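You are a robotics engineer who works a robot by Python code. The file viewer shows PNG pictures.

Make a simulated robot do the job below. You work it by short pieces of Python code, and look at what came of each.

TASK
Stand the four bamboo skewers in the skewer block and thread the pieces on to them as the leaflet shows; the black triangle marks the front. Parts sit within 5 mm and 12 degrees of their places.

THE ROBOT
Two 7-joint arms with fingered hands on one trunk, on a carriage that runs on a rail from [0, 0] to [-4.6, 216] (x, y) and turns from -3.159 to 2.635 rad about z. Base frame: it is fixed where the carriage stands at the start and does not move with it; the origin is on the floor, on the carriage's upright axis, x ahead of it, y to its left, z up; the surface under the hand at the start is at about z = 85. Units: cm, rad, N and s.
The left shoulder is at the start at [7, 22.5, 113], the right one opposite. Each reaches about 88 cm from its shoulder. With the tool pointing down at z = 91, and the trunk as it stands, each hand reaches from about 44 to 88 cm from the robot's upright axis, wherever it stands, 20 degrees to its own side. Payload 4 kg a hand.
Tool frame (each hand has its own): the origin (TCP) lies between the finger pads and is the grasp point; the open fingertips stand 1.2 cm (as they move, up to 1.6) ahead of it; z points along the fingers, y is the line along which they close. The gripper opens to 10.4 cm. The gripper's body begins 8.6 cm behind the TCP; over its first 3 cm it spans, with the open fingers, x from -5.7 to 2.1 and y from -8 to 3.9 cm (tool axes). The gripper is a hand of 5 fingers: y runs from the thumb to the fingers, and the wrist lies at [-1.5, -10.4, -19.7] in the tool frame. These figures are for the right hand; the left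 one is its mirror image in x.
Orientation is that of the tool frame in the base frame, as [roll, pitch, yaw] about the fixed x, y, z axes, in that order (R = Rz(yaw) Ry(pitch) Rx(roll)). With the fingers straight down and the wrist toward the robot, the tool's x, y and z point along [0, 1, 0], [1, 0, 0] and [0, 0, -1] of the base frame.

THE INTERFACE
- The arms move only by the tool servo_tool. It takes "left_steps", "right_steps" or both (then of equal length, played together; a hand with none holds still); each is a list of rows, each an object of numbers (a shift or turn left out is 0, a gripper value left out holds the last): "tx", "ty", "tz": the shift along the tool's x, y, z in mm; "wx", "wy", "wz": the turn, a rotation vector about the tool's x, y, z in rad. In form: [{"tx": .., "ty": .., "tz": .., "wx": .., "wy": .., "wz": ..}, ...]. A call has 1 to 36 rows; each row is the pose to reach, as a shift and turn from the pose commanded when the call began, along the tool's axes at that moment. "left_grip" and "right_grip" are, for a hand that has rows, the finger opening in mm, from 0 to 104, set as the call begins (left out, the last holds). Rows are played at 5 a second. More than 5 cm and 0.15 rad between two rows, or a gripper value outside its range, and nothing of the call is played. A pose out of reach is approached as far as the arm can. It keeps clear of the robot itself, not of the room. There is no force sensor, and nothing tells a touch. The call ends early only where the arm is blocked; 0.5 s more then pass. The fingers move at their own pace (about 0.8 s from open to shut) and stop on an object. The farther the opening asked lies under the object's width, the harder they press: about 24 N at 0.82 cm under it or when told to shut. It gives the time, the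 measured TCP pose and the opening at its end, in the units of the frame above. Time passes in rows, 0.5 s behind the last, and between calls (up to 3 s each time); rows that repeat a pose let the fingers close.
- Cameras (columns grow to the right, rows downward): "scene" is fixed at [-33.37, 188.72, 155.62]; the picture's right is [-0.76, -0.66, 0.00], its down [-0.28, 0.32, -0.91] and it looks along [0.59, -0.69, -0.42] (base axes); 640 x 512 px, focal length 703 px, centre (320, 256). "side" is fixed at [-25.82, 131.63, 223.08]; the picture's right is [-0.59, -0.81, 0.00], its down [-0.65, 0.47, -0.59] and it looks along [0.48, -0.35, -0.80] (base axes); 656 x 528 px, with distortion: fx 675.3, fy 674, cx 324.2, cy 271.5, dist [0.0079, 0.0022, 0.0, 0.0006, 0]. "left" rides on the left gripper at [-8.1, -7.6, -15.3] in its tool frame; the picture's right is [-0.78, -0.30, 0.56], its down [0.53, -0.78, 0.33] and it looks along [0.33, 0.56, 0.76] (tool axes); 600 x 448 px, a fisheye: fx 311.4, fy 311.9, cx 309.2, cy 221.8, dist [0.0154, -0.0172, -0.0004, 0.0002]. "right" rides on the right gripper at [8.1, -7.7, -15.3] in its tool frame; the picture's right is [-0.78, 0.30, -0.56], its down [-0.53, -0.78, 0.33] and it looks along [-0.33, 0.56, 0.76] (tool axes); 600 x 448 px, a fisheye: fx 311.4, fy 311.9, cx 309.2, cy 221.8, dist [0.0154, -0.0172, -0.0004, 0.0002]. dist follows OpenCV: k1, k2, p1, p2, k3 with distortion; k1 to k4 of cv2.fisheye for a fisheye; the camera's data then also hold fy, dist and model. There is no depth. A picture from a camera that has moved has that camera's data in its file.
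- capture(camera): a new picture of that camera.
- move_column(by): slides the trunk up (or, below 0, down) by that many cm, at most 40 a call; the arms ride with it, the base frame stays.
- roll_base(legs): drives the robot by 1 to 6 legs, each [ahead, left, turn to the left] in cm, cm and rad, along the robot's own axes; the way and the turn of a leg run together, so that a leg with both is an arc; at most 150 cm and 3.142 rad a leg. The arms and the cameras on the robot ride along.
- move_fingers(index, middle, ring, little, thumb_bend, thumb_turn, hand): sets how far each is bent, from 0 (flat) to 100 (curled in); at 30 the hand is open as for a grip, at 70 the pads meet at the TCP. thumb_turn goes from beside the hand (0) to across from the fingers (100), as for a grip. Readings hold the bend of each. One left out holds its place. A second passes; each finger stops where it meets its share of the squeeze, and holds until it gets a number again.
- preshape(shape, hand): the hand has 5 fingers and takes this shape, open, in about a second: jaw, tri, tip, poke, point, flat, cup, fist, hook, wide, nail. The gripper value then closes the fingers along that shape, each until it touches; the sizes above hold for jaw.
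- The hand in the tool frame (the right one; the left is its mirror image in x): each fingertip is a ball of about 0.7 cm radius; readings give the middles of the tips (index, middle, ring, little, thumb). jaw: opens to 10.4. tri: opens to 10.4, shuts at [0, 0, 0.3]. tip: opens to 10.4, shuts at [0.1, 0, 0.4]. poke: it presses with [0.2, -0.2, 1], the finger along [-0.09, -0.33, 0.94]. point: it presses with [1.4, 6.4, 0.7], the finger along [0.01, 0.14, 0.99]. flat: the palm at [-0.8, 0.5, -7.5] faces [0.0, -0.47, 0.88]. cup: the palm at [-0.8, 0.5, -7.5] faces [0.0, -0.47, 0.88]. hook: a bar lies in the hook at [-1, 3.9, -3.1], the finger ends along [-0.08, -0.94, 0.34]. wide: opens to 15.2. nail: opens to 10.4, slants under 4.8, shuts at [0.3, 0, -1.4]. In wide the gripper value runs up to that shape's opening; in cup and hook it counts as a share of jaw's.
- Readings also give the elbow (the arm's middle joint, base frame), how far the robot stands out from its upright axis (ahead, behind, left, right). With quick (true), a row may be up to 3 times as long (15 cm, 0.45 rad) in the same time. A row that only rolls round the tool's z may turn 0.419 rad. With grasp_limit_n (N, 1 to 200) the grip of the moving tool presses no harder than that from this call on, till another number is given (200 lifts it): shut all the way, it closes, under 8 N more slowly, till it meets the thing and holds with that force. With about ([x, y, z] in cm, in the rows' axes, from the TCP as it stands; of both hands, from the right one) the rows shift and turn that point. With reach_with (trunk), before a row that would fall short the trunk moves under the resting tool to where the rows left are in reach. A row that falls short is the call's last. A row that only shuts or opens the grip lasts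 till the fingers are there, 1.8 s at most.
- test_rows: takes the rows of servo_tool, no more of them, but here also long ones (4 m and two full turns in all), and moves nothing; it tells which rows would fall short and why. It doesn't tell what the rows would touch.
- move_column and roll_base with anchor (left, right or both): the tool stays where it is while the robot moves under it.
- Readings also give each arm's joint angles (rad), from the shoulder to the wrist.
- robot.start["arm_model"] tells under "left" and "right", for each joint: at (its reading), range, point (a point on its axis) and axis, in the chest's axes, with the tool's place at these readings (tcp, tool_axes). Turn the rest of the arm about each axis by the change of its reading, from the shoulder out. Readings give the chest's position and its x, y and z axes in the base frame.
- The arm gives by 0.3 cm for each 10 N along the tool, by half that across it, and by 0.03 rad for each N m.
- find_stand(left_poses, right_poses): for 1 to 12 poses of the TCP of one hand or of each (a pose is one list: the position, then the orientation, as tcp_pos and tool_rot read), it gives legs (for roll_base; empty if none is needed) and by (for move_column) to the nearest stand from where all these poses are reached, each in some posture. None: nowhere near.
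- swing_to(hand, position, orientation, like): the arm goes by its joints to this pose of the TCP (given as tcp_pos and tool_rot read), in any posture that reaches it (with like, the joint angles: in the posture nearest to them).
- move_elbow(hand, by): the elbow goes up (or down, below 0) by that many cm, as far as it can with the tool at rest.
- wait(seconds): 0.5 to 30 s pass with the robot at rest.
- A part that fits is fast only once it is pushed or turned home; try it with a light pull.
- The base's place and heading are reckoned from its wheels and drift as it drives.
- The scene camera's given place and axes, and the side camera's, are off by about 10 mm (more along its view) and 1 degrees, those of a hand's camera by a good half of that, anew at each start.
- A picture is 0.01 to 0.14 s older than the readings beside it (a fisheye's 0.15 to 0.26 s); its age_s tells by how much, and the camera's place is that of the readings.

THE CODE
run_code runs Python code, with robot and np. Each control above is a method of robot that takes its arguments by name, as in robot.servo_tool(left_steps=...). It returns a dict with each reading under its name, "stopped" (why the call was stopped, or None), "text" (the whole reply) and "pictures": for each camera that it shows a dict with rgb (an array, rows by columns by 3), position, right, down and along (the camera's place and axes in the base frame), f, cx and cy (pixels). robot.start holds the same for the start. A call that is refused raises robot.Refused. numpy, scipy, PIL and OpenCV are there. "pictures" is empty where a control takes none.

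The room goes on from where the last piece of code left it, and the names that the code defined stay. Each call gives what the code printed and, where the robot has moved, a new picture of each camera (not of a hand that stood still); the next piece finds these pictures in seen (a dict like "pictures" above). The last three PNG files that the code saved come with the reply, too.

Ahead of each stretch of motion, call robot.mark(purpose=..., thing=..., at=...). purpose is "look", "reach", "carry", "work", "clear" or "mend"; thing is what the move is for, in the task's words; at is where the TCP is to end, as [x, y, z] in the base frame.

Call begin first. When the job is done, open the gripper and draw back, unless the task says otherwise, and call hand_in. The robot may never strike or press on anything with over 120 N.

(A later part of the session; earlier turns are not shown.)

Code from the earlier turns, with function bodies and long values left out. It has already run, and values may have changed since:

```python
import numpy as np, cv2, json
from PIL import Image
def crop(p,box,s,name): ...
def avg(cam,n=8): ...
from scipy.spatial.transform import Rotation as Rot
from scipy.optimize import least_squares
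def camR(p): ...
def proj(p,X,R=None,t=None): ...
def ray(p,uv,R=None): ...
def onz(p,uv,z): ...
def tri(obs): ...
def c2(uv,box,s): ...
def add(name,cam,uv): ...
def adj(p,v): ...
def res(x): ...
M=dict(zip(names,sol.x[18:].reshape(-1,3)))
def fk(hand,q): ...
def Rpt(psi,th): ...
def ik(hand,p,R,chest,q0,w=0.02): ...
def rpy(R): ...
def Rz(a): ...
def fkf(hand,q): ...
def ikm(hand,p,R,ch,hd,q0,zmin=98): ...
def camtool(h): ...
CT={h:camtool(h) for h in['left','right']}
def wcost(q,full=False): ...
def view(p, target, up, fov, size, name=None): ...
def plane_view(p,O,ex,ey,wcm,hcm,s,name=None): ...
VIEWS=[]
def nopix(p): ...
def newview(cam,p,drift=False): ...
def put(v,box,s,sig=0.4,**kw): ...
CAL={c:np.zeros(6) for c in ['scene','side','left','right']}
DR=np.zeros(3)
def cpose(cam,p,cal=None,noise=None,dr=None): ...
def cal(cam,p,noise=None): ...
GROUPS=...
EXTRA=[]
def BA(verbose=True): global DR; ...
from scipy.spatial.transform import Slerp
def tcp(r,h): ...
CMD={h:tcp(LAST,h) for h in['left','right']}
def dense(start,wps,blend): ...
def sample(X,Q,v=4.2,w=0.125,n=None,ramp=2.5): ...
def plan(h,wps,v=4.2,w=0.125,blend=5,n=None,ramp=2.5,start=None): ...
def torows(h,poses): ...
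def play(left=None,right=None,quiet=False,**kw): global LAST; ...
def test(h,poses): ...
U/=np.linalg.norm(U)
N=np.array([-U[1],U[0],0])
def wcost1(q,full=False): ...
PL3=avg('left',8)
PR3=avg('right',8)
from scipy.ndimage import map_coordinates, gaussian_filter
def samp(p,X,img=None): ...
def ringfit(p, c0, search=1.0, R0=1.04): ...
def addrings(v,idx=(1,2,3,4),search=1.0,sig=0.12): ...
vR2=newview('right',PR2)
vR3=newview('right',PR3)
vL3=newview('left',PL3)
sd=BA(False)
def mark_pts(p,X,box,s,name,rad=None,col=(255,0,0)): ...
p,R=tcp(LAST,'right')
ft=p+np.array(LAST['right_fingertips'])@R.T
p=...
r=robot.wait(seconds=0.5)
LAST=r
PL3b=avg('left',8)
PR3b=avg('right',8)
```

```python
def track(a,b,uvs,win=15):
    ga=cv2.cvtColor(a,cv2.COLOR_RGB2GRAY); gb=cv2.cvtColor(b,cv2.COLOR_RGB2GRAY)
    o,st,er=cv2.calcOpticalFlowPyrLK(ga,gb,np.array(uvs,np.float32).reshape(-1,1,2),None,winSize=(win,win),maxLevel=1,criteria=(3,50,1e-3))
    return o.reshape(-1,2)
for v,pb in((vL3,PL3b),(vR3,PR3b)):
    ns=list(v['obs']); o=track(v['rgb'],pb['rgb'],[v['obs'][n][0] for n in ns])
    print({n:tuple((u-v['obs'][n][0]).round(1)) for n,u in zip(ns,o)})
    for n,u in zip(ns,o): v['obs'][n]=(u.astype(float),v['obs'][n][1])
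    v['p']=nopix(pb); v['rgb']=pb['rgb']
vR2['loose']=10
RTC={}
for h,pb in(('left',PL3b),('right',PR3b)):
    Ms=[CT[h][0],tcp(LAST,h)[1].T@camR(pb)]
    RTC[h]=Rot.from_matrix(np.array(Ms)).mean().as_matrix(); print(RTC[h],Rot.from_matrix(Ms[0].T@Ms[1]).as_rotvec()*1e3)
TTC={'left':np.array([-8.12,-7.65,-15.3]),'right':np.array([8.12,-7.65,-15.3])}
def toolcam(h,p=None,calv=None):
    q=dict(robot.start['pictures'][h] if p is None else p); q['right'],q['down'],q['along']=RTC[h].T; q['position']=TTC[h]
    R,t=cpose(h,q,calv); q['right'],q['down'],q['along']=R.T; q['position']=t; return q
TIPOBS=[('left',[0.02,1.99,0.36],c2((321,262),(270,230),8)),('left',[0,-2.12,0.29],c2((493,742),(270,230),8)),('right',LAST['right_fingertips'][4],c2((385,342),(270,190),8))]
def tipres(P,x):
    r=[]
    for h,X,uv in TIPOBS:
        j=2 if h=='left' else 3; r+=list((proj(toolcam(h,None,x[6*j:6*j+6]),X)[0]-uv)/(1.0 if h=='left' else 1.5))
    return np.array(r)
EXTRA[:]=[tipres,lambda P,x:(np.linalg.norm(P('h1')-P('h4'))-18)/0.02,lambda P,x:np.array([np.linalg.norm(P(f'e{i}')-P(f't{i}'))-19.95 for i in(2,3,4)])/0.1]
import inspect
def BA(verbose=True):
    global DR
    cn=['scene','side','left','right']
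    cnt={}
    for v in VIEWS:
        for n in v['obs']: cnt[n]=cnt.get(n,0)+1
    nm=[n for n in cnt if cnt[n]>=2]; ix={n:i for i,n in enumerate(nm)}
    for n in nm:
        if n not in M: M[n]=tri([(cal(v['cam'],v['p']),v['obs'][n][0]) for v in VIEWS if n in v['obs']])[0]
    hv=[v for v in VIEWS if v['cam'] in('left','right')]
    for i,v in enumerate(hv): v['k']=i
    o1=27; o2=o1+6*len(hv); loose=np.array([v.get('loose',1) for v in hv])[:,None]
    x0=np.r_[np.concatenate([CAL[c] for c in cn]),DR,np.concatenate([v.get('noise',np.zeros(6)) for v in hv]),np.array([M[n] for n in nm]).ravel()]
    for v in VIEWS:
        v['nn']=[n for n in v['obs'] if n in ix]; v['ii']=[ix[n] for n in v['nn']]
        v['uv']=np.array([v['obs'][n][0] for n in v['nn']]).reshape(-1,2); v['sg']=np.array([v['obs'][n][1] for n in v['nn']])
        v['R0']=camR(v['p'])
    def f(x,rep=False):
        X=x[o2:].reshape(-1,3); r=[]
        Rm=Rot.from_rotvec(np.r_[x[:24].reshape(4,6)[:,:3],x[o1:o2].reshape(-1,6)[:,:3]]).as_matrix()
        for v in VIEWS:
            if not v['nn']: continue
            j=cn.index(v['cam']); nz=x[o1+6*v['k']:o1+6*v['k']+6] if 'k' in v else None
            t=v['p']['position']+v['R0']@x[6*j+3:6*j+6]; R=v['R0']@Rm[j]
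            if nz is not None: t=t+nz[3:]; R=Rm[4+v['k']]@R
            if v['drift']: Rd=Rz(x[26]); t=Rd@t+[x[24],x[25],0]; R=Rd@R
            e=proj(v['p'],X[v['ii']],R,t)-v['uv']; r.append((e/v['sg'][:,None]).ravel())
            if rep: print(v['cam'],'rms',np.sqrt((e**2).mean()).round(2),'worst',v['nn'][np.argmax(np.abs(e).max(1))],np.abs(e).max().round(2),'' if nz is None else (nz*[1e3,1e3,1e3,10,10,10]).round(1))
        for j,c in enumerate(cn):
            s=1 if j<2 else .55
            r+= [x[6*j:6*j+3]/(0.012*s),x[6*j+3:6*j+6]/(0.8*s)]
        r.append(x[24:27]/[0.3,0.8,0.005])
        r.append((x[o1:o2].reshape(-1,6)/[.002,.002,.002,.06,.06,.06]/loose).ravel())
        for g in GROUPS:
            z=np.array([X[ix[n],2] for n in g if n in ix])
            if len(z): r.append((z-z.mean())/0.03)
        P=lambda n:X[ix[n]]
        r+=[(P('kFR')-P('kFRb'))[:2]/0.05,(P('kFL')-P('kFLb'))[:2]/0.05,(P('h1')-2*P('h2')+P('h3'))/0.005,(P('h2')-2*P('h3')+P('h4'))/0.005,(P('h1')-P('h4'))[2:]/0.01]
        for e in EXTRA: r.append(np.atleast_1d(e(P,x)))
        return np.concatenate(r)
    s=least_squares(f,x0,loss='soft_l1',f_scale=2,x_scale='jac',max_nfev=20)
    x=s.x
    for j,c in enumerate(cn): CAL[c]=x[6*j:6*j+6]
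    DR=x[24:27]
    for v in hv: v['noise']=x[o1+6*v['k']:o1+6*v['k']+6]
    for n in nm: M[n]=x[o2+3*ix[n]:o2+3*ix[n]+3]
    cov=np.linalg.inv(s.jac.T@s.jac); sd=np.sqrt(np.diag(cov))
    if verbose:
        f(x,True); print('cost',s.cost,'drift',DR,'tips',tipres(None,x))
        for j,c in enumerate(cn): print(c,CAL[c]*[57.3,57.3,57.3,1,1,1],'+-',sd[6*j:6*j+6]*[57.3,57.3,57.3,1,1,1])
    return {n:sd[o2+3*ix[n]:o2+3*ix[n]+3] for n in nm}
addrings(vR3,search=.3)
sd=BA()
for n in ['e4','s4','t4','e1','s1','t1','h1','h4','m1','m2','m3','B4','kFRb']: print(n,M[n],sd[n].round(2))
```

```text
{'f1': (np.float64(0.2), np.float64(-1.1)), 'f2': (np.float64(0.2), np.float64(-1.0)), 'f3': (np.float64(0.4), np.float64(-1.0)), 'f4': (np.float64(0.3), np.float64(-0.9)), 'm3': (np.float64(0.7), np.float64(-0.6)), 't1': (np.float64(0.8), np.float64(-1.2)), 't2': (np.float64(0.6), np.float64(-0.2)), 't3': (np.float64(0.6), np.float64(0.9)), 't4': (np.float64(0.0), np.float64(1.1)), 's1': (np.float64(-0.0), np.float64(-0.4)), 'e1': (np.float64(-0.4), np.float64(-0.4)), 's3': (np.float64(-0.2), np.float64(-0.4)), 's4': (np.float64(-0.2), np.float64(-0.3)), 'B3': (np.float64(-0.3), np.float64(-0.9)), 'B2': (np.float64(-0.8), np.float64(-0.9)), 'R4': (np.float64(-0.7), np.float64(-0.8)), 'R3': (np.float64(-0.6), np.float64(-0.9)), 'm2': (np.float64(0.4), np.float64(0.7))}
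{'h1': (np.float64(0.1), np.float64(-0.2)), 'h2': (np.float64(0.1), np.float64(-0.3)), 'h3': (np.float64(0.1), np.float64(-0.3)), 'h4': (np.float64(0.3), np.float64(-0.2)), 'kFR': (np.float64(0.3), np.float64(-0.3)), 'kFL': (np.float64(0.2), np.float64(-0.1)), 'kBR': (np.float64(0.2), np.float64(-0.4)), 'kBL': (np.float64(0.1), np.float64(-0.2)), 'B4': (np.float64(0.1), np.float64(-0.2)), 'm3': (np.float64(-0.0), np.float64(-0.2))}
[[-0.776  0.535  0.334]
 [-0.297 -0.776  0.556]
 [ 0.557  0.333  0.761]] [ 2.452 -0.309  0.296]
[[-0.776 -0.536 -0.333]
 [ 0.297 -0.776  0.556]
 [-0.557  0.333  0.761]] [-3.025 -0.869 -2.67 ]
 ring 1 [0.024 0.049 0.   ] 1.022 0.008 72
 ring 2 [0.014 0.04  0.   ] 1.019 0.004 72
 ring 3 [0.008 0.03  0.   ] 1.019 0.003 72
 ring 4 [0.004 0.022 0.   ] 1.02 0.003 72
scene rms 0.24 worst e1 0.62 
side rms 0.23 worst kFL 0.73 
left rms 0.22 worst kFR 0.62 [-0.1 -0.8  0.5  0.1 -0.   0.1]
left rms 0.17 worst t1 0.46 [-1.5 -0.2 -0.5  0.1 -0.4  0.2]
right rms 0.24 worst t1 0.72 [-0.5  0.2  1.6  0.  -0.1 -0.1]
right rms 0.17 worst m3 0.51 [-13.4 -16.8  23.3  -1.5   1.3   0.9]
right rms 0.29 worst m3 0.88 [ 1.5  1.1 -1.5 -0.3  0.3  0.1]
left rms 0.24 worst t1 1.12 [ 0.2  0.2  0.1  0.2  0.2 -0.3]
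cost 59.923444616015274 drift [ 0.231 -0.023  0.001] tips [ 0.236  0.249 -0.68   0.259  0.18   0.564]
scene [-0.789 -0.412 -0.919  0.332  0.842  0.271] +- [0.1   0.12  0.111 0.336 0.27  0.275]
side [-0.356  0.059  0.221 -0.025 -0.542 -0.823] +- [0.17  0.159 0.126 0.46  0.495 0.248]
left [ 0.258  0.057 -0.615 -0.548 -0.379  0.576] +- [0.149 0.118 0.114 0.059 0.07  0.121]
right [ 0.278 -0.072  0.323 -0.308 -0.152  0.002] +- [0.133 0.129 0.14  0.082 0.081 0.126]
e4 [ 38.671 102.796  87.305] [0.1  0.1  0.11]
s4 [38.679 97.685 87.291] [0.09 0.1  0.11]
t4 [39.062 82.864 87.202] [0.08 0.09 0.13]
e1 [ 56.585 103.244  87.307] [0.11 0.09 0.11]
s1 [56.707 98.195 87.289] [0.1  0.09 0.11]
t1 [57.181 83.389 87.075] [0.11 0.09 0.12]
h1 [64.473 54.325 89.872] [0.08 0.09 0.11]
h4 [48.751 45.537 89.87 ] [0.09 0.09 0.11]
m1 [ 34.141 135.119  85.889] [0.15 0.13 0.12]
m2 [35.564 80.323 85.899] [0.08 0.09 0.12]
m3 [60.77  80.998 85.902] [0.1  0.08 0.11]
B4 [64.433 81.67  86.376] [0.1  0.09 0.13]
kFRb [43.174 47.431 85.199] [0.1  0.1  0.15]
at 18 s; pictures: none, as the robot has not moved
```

```python
def yel(rgb):
    f=rgb.astype(float); return (0.5*(f[...,0]+f[...,1])-f[...,2])/(f.sum(2)/3+25)*100
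def ridge(p,A,B,n=30,hw=8,ch=None,minc=8,rad=0.2):
    g=yel(p['rgb']) if ch is None else ch
    ts=np.linspace(0,1,n); X=A+ts[:,None]*(B-A); uv=proj(p,X); d=proj(p,X+0.01*(B-A))-uv; d/=np.linalg.norm(d,axis=1)[:,None]; nn=np.c_[-d[:,1],d[:,0]]
    out=[]
    for x,u,m,dd in zip(X,uv,nn,d):
        if not(3<u[0]<g.shape[1]-3 and 3<u[1]<g.shape[0]-3): continue
        w=rad*p['f']/np.linalg.norm(x-p['position'])
        s=np.arange(-hw-w-3,hw+w+3.01,.25); I=np.mean([map_coordinates(g,[(u[1]+k*dd[1]+s*m[1]),(u[0]+k*dd[0]+s*m[0])],order=1,mode='nearest') for k in(-1,0,1)],0)
        k=int(round(w*4)); k2=k+8; sc=np.array([I[i-k:i+k+1].mean()-max(I[i-k2],I[i+k2]) if k2<=i<len(s)-k2 else -99 for i in range(len(s))]); i=np.argmax(sc)
        if sc[i]<minc: continue
        pk=I[i-max(k//2,1):i+max(k//2,1)+1].mean(); e=[]
        for sg in(-1,1):
            th=(pk+I[i+sg*k2])/2; j=i
            while abs(j-i)<k2 and I[j]>th: j+=sg
            e.append(s[j-sg]+sg*.25*(I[j-sg]-th)/max(I[j-sg]-I[j],1e-6) if j!=i else np.nan)
        if np.isnan(e).any(): continue
        out.append((u+m*np.mean(e),(e[1]-e[0])/w*rad))
    return out
def linefit(obs,A,B,prior=1.0):
    # obs: list of (p, ridge list); returns refined A,B (moves perpendicular only)
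    d=(B-A)/np.linalg.norm(B-A); e1=np.cross(d,[0.3,0.1,1] if abs(d[2])<.8 else [1,0,0]); e1/=np.linalg.norm(e1); e2=np.cross(d,e1)
    rays=[(np.array(p['position']),np.array([ray(p,u) for u,_ in rs]),p['f']) for p,rs in obs if len(rs)]
    def ab(x): return A+x[0]*e1+x[1]*e2,B+x[2]*e1+x[3]*e2
    def f(x):
        a,b=ab(x); r=[]
        for C,D,ff in rays:
            n=np.cross(a-C,b-C); n/=np.linalg.norm(n); r.append(D@n*ff/0.3/np.sqrt(len(D)/5))
        return np.concatenate(r+[x/prior])
    s=least_squares(f,np.zeros(4),loss='soft_l1',f_scale=.7); return (*ab(s.x),np.sqrt(np.mean(s.fun**2)))
def vp(v): return cal(v['cam'],dict(v['p'],rgb=v['rgb']),v.get('noise'))
SK={}
for i in range(1,5):
    A,B=M[f's{i}'],M[f't{i}']; ob=[]
    for v in (VIEWS[3],VIEWS[4],vL3):
        rs=ridge(vp(v),A+.04*(B-A),A+.85*(B-A),hw=3); ob.append((vp(v),rs)); print(len(rs),np.median([w for _,w in rs]).round(3),end=' | ')
    a,b,e=linefit(ob,A,B); d=(b-a)/np.linalg.norm(b-a); SK[i]=(a,d); print(a,b,round(e,2),'psi',np.degrees(np.arctan2(d[0],-d[1])).round(2))
plane_view(vp(VIEWS[3]),[36,105,87.5],[0,-1,0],[1,0,0],10,10,100,'a.png');
```

```text
30 0.581 | 30 0.628 | 30 0.44 | [56.737 98.197 87.237] [57.083 83.384 87.193] 0.13 psi 1.34
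30 0.546 | 30 0.618 | 30 0.402 | [50.743 98.003 87.218] [51.101 83.134 87.168] 0.13 psi 1.38
30 0.582 | 30 0.636 | 30 0.406 | [44.743 97.879 87.196] [45.085 83.022 87.178] 0.14 psi 1.32
30 0.577 | 29 0.628 | 30 0.398 | [38.733 97.687 87.192] [39.076 82.865 87.179] 0.17 psi 1.32
at 18 s; pictures: a.png
```

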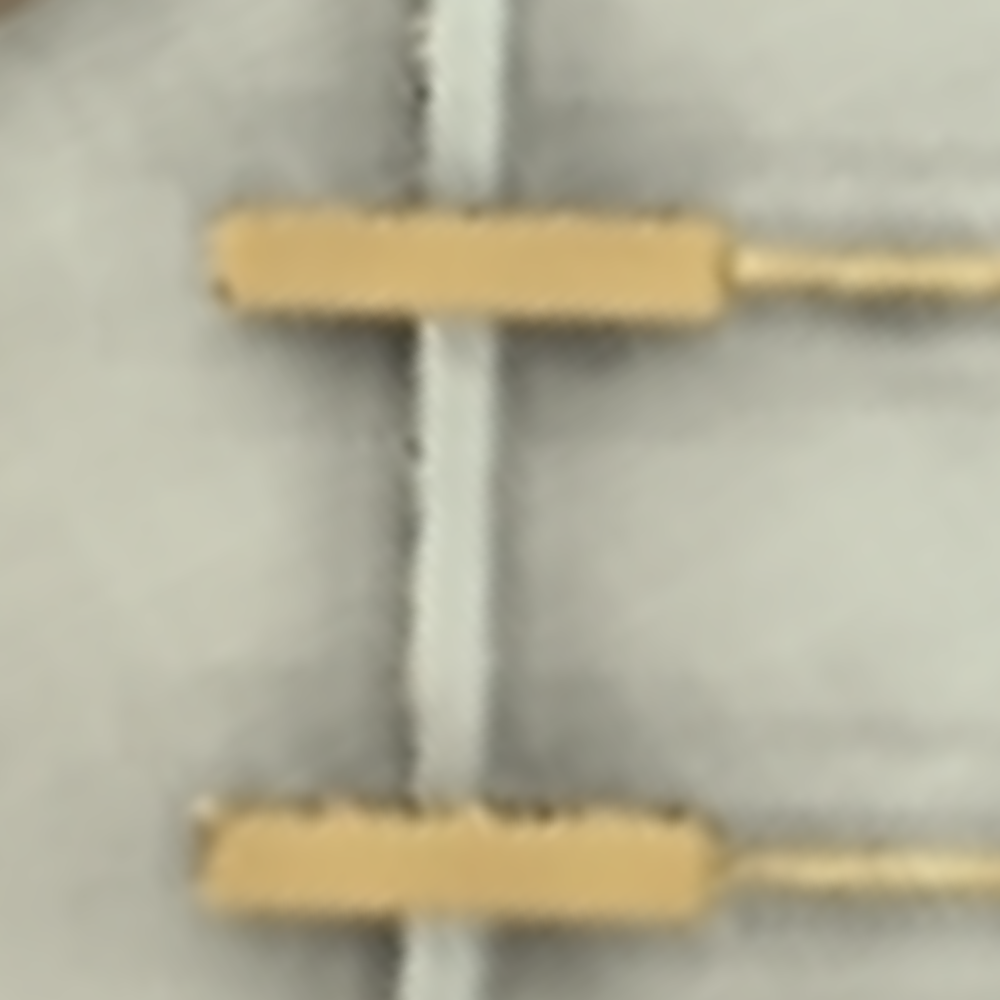

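```python
def sample(X,Q,v=4.2,w=0.125,n=None,ramp=2.0,soft=True):
    d=np.linalg.norm(np.diff(X,axis=0),axis=1); a=(Rot.from_matrix(Q[:-1]).inv()*Rot.from_matrix(Q[1:])).magnitude()
    s=np.r_[0,np.cumsum(np.maximum(np.maximum(d/v,a/w),1e-9))]; L=s[-1]
    def prof(n):
        tt=np.linspace(0,n,2001); e=((n-tt)/3.5)**2 if soft else (n-tt)/ramp
        vel=np.minimum(1,np.minimum(tt/ramp,e))+1e-6; return tt,np.r_[0,np.cumsum((vel[1:]+vel[:-1])/2)]*n/2000
    if n is None:
        n=2
        while prof(n)[1][-1]<L: n+=1
    tt,c=prof(n); si=np.interp(np.arange(1,n+1),tt,c/c[-1]*L)
    Xs=np.array([np.interp(si,s,X[:,k]) for k in range(3)]).T
    Qs=Slerp(s,Rot.from_matrix(Q))(np.clip(si,0,L)).as_matrix()
    return list(zip(Xs,Qs))
def plan(h,wps,v=4.2,w=0.125,blend=5,n=None,ramp=2.0,start=None,soft=True):
    return sample(*dense(CMD[h] if start is None else start,wps,blend),v,w,n,ramp,soft)
def toolpose(h,p):
    R=camR(p)@RTC[h].T; return np.array(p['position'])-R@TTC[h],R
def fl(x): return [round(float(a),1) for a in x]
CMD['left']=(CMD['left'][0]+[0.12,-0.09,-0.02],Rot.from_rotvec([0,0,.002]).as_matrix()@CMD['left'][1])
PIN=np.array([0,-0.05,0.37])
a,d=SK[4]; g=a+4*d; Rg=Rpt(1.33,-30); T=g-Rg@PIN
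robot.mark(purpose='reach',thing='bamboo skewer',at=fl(T))
r=play(left=plan('left',[(T,Rg)],v=2.0))
PL=avg('left',6); print(toolpose('left',PL)[0]-T)
pc=cal('left',PL); rs=ridge(pc,a+6*d,a+13*d,hw=10); a2,b2,e=linefit([(pc,rs)],a,a+15*d); print(len(rs),a2-a,b2-a-15*d,e)
tp,tR=toolpose('left',PL); ft=tp+np.array(r['left_fingertips'])[[0,4]]@tR.T; print(ft,ft.mean(0),g)
mark_pts(pc,np.r_[ft,[g]],(240,200,420,380),6,'a.png',0.7);
```

```text
left n 7 t 19.7 tcp [38.95 93.61 87.43] err [ 0.07   0.106 -0.079] mrad [1.4 0.5 1.3] open 2.6 q [ 0.22  0.78 -0.8   2.32 -0.12 -1.79  0.71] elb [11.72, 111.68, 99.69] chest 124.04
[-0.068  0.023  0.019]
30 [-0.001 -0.    -0.001] [-0.012 -0.    -0.008] 0.12371185545688616
[[40.797 93.774 87.229]
 [36.689 93.62  87.276]] [38.743 93.697 87.252] [38.826 93.688 87.189]
at 20 s; pictures: scene, left, side, a.png
```

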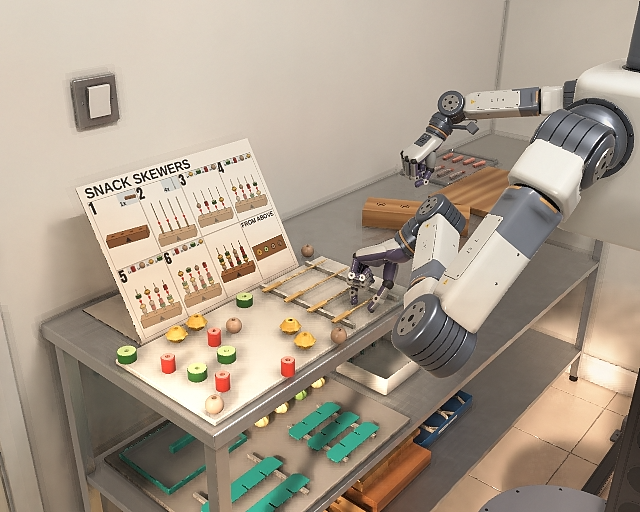

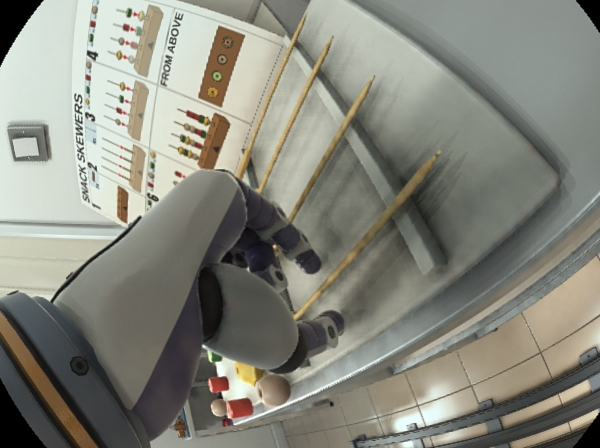

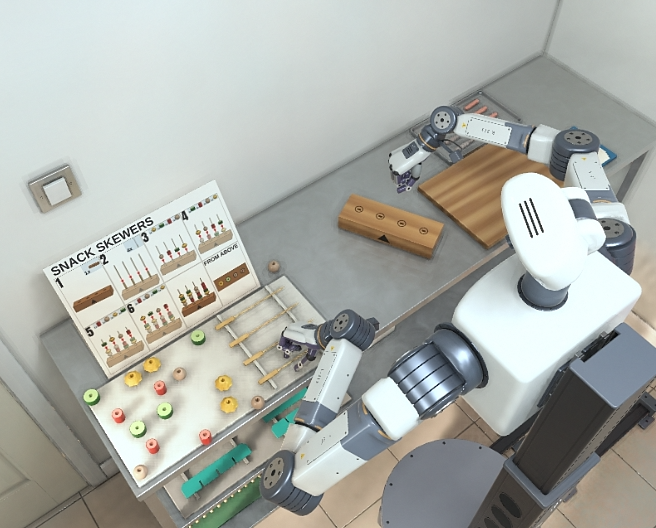

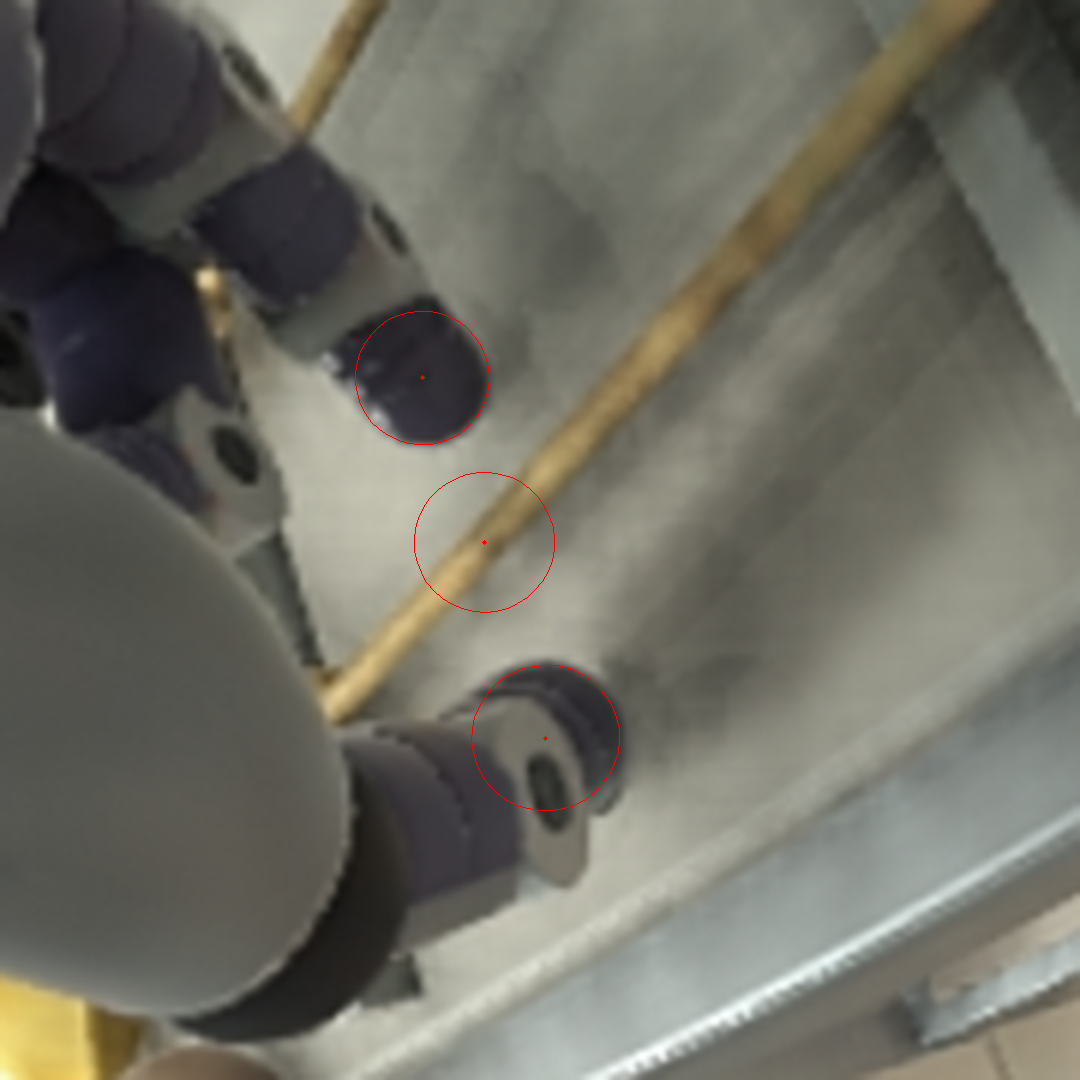

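```python
vL4=newview('left',PL)
r=play(left=[CMD['left']],left_grip=0,grasp_limit_n=7); print(r['left_fingertips'],r['left_bend'])
PLb=avg('left',6)
pc=cal('left',PLb); rs=ridge(pc,a+6*d,a+13*d,hw=10); a2,b2,e=linefit([(pc,rs)],a,a+15*d); print(len(rs),a2-a,b2-a-15*d,e)
tp,tR=toolpose('left',PLb); ft=tp+np.array(r['left_fingertips'])[[0,4]]@tR.T; print(ft,ft.mean(0),g)
mark_pts(pc,np.r_[ft],(240,200,420,380),6,'a.png',0.7);
```

```text
left n 1 t 21.7 tcp [38.96 93.6  87.44] err [ 0.08   0.096 -0.069] mrad [1.4 0.5 1.3] open 0.0 q [ 0.22  0.78 -0.8   2.32 -0.12 -1.79  0.71] elb [11.72, 111.68, 99.69] chest 124.04
[[-0.2, 0.29, 0.29], [0.89, -0.33, -5.22], [2.49, -0.72, -6.0], [3.57, -0.68, -6.65], [0.01, -0.56, 0.17]] [71.0, 96.0, 99.0, 100.0, 71.0, 100.0]
0 [0. 0. 0.] [ 0.  0. -0.] 0.0
[[39.109 93.502 87.195]
 [38.256 93.603 87.403]] [38.682 93.552 87.299] [38.826 93.688 87.189]
at 22 s; pictures: scene, left, side, a.png
```

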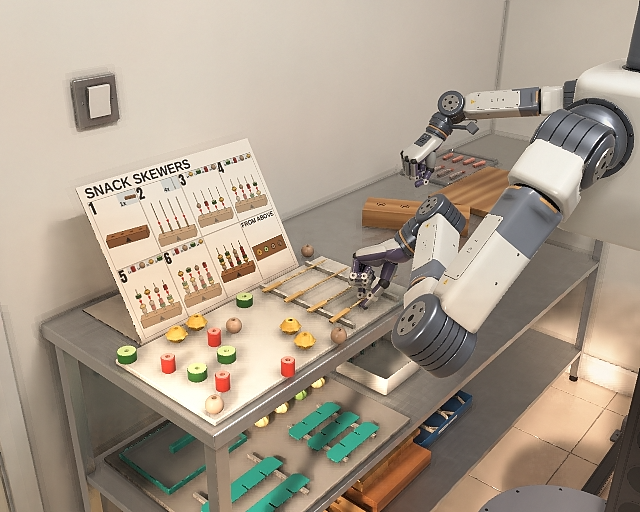

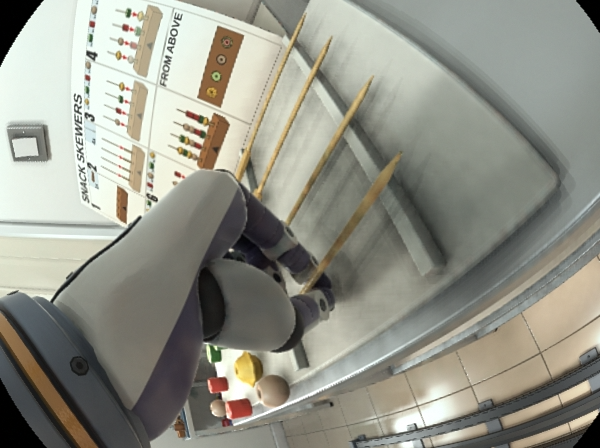

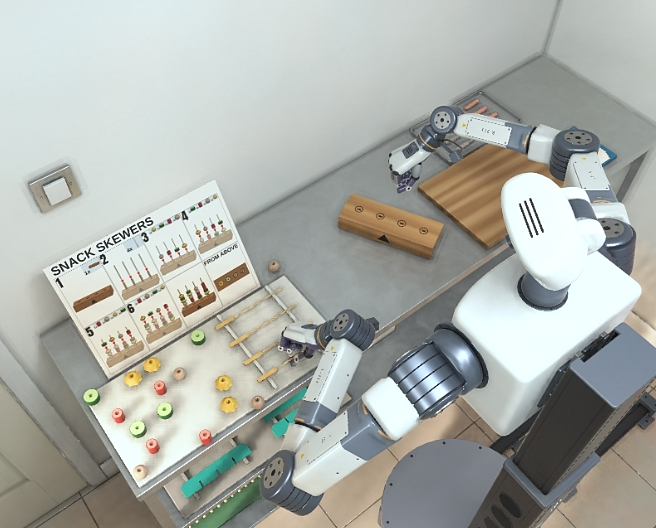

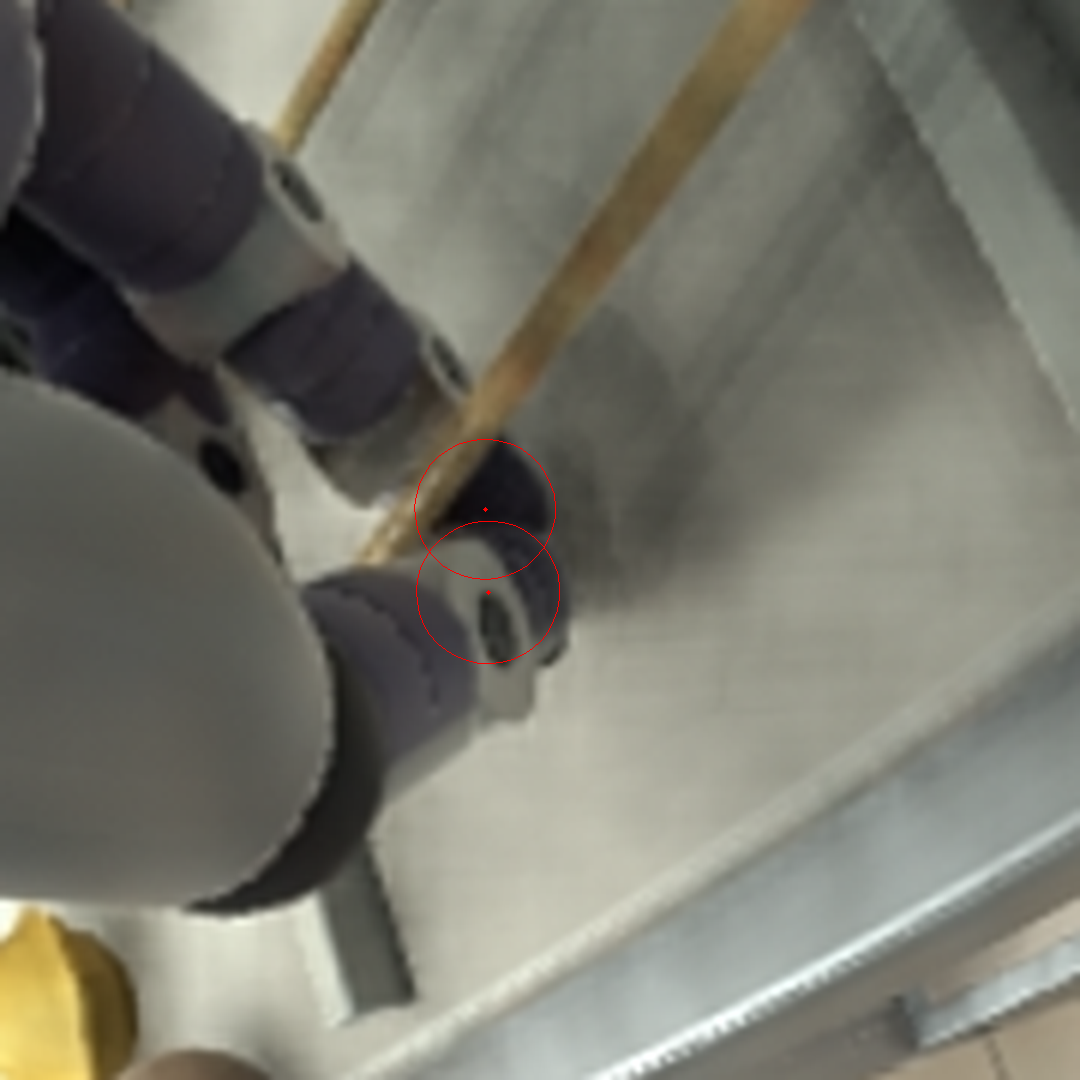

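```python
Ss=avg('side',8); Sc=avg('scene',8)
uvs=[(399,153),(302,292)]
tc=toolcam('left',PLb)
A=onz(pc,(302,292),87.8); B=onz(pc,(395,159),88.3)
rs=ridge(pc,A+.15*(B-A),A+.85*(B-A),hw=6); print(len(rs),[round(w,2) for _,w in rs][::3])
D=np.array([ray(tc,u) for u,_ in rs]); n=np.linalg.svd(D)[2][2]; C=tc['position']
for y in(-0.13,):
    pts=[C+dd*(y-C[1])/dd[1] for dd in D[[0,-1]]]; print('tool pts if y=',y,pts)
print('plane n',n,'offset of pinch',n@(np.array([-0.1,-0.13,0.23])-C))
im1=mark_pts(cal('side',Ss),np.array([a-5*d,a,a+15*d,g]),(245,310,345,400),10,None)
im2=mark_pts(cal('scene',Sc),np.array([a-5*d,a,a+15*d,g]),(315,255,415,345),10,None)
Image.fromarray(np.hstack([im1,im2])).save('a.png')
crop(PLb,(270,130,430,330),6,'b.png')
```

```text
30 [np.float64(0.49), np.float64(0.43), np.float64(0.41), np.float64(0.38), np.float64(0.39), np.float64(0.39), np.float64(0.4), np.float64(0.4), np.float64(0.41), np.float64(0.42)]
tool pts if y= -0.13 [array([-0.769, -0.13 , -1.656]), array([-6.54 , -0.13 , -5.505])]
plane n [-0.369 -0.744  0.557] offset of pinch 0.8123103918614819
at 22 s; pictures: a.png, b.png
```

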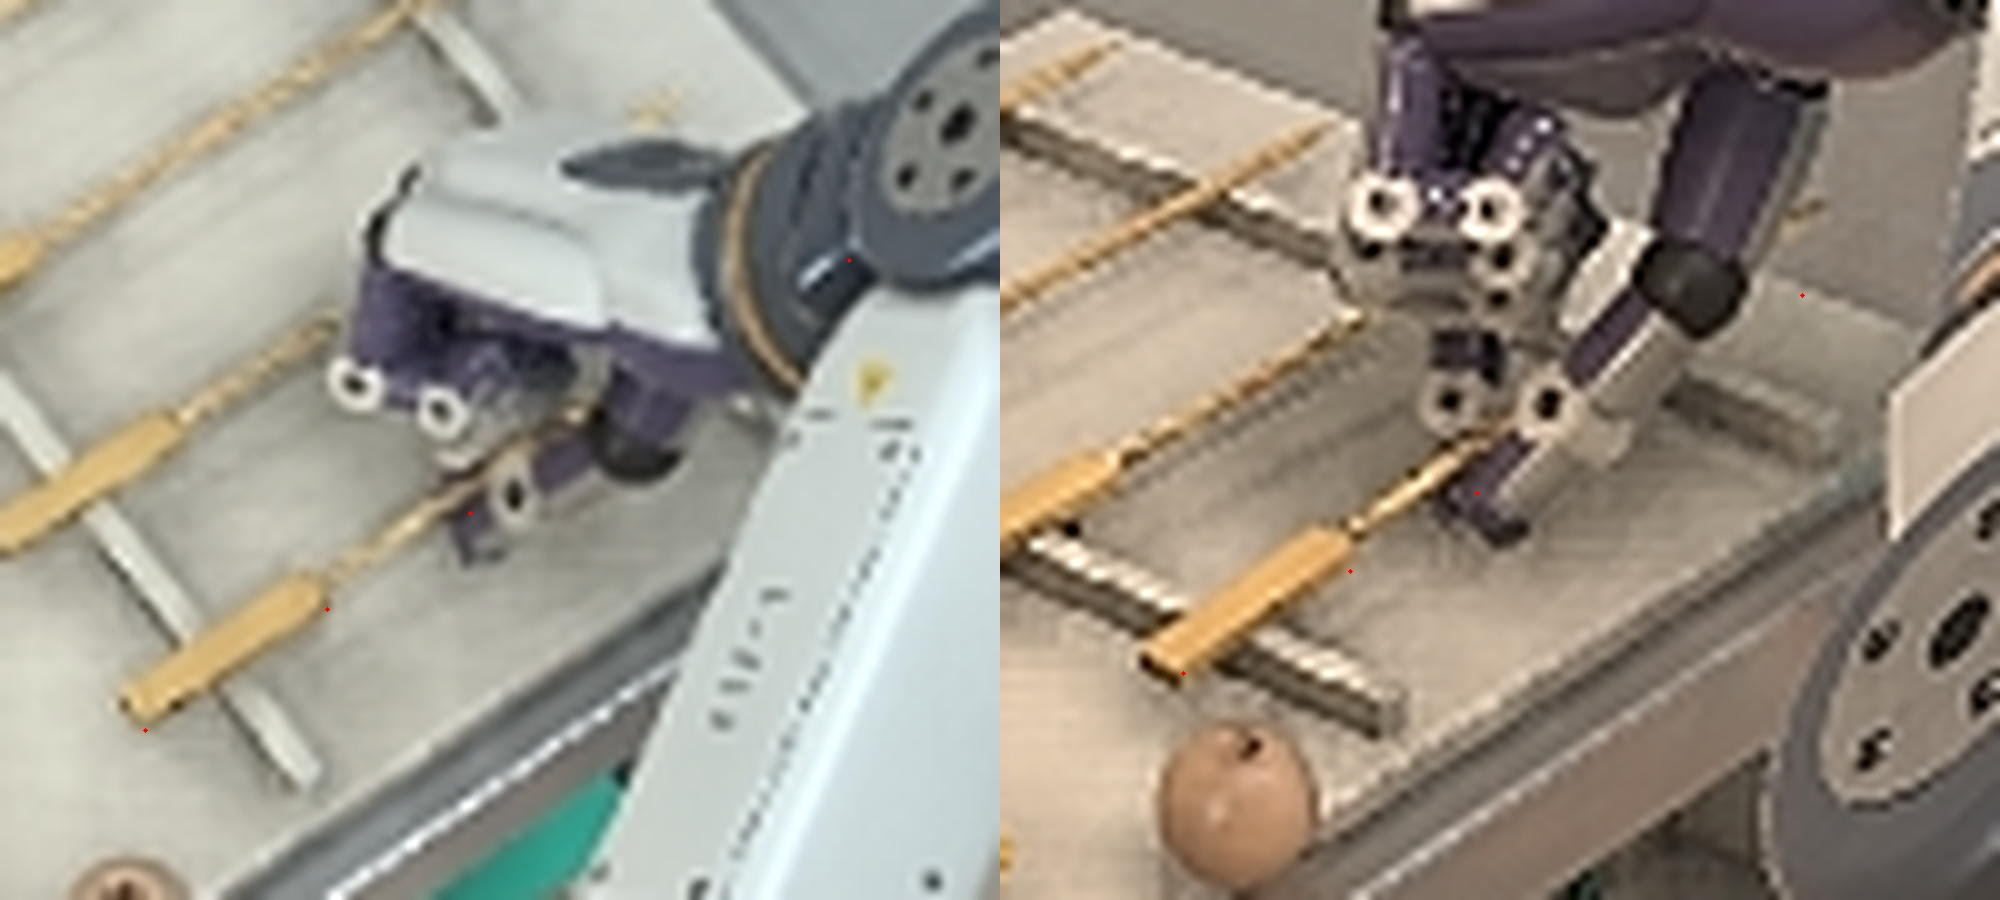

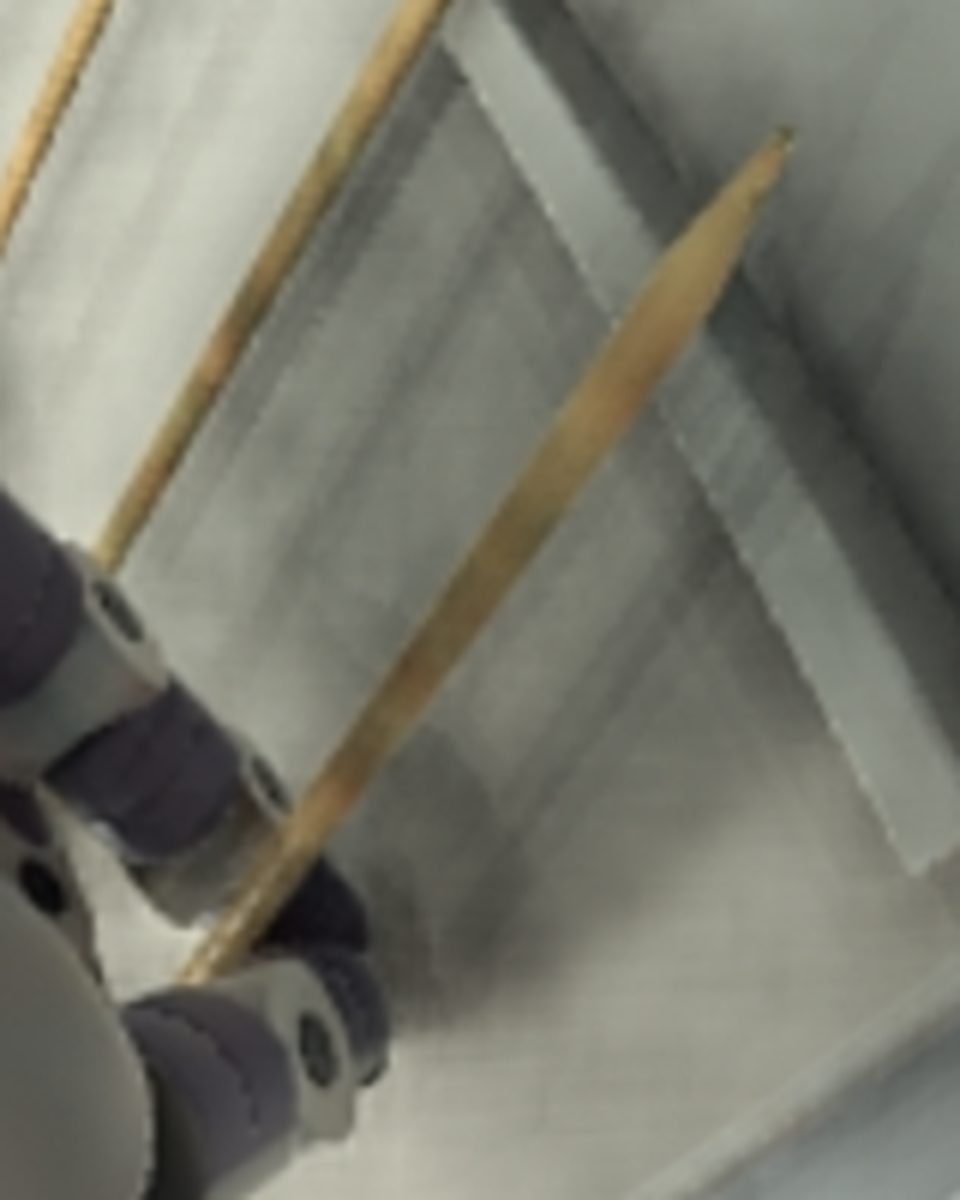

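```python
for n,uc,us in [('little PIP',(387,205),(356,383)),('little DIP',(494,208),(441,411)),('thumb IP',(547,404),(513,496)),('thumb MCP',(695,285),(638,450))]:
    X,e=tri([(cal('scene',Sc),c2(uc,(315,255),10)),(cal('side',Ss),c2(us,(245,310),10))]); print(n,tR.T@(X-tp),e)
robot.mark(purpose='mend',thing='bamboo skewer',at=fl(CMD['left'][0]))
r=play(left=[CMD['left']]*2,left_grip=26); print(r['left_fingertips'],r['left_bend'])
PL=avg('left',6); Ss=avg('side',8); Sc=avg('scene',8)
pc=cal('left',PL); rs=ridge(pc,a+6*d,a+13*d,hw=14); a2,b2,e=linefit([(pc,rs)],a,a+15*d); print(len(rs),a2-a,b2-a-15*d,e)
tp,tR=toolpose('left',PL); ft=tp+np.array(r['left_fingertips'])[[0,4]]@tR.T; print(ft,ft.mean(0),g)
X=np.array([a-5*d,a,a+15*d,g])
Image.fromarray(np.hstack([mark_pts(cal('side',Ss),np.r_[X,ft],(245,310,345,400),10,None,0.7),mark_pts(cal('scene',Sc),np.r_[X,ft],(315,255,415,345),10,None,0.7)])).save('a.png')
mark_pts(pc,np.r_[X,ft],(260,120,480,360),5,'b.png');
```

```text
little PIP [ 5.1    1.007 -4.454] [0.05, 0.05]
little DIP [ 4.292 -0.765 -5.091] [0.03, 0.03]
thumb IP [ 0.82  -1.282 -1.794] [0.0, 0.0]
thumb MCP [ 0.116 -3.102 -4.92 ] [0.04, 0.04]
left n 2 t 22.9 tcp [38.96 93.6  87.44] err [ 0.08   0.096 -0.069] mrad [1.4 0.5 1.3] open 2.58 q [ 0.22  0.78 -0.8   2.32 -0.12 -1.79  0.71] elb [11.72, 111.68, 99.69] chest 124.04
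[[0.0, 1.96, 0.4], [0.9, -0.44, -4.71], [2.47, -0.63, -5.64], [3.68, -0.8, -6.26], [-0.01, -2.08, 0.21]] [59.0, 93.0, 95.0, 96.0, 60.0, 100.0]
30 [0.25  0.006 0.151] [-0.585 -0.013 -0.367] 0.18129615703929725
[[40.772 93.771 87.201]
 [36.736 93.568 87.356]] [38.754 93.669 87.278] [38.826 93.688 87.189]
at 23 s; pictures: scene, left, side, a.png, b.png
```

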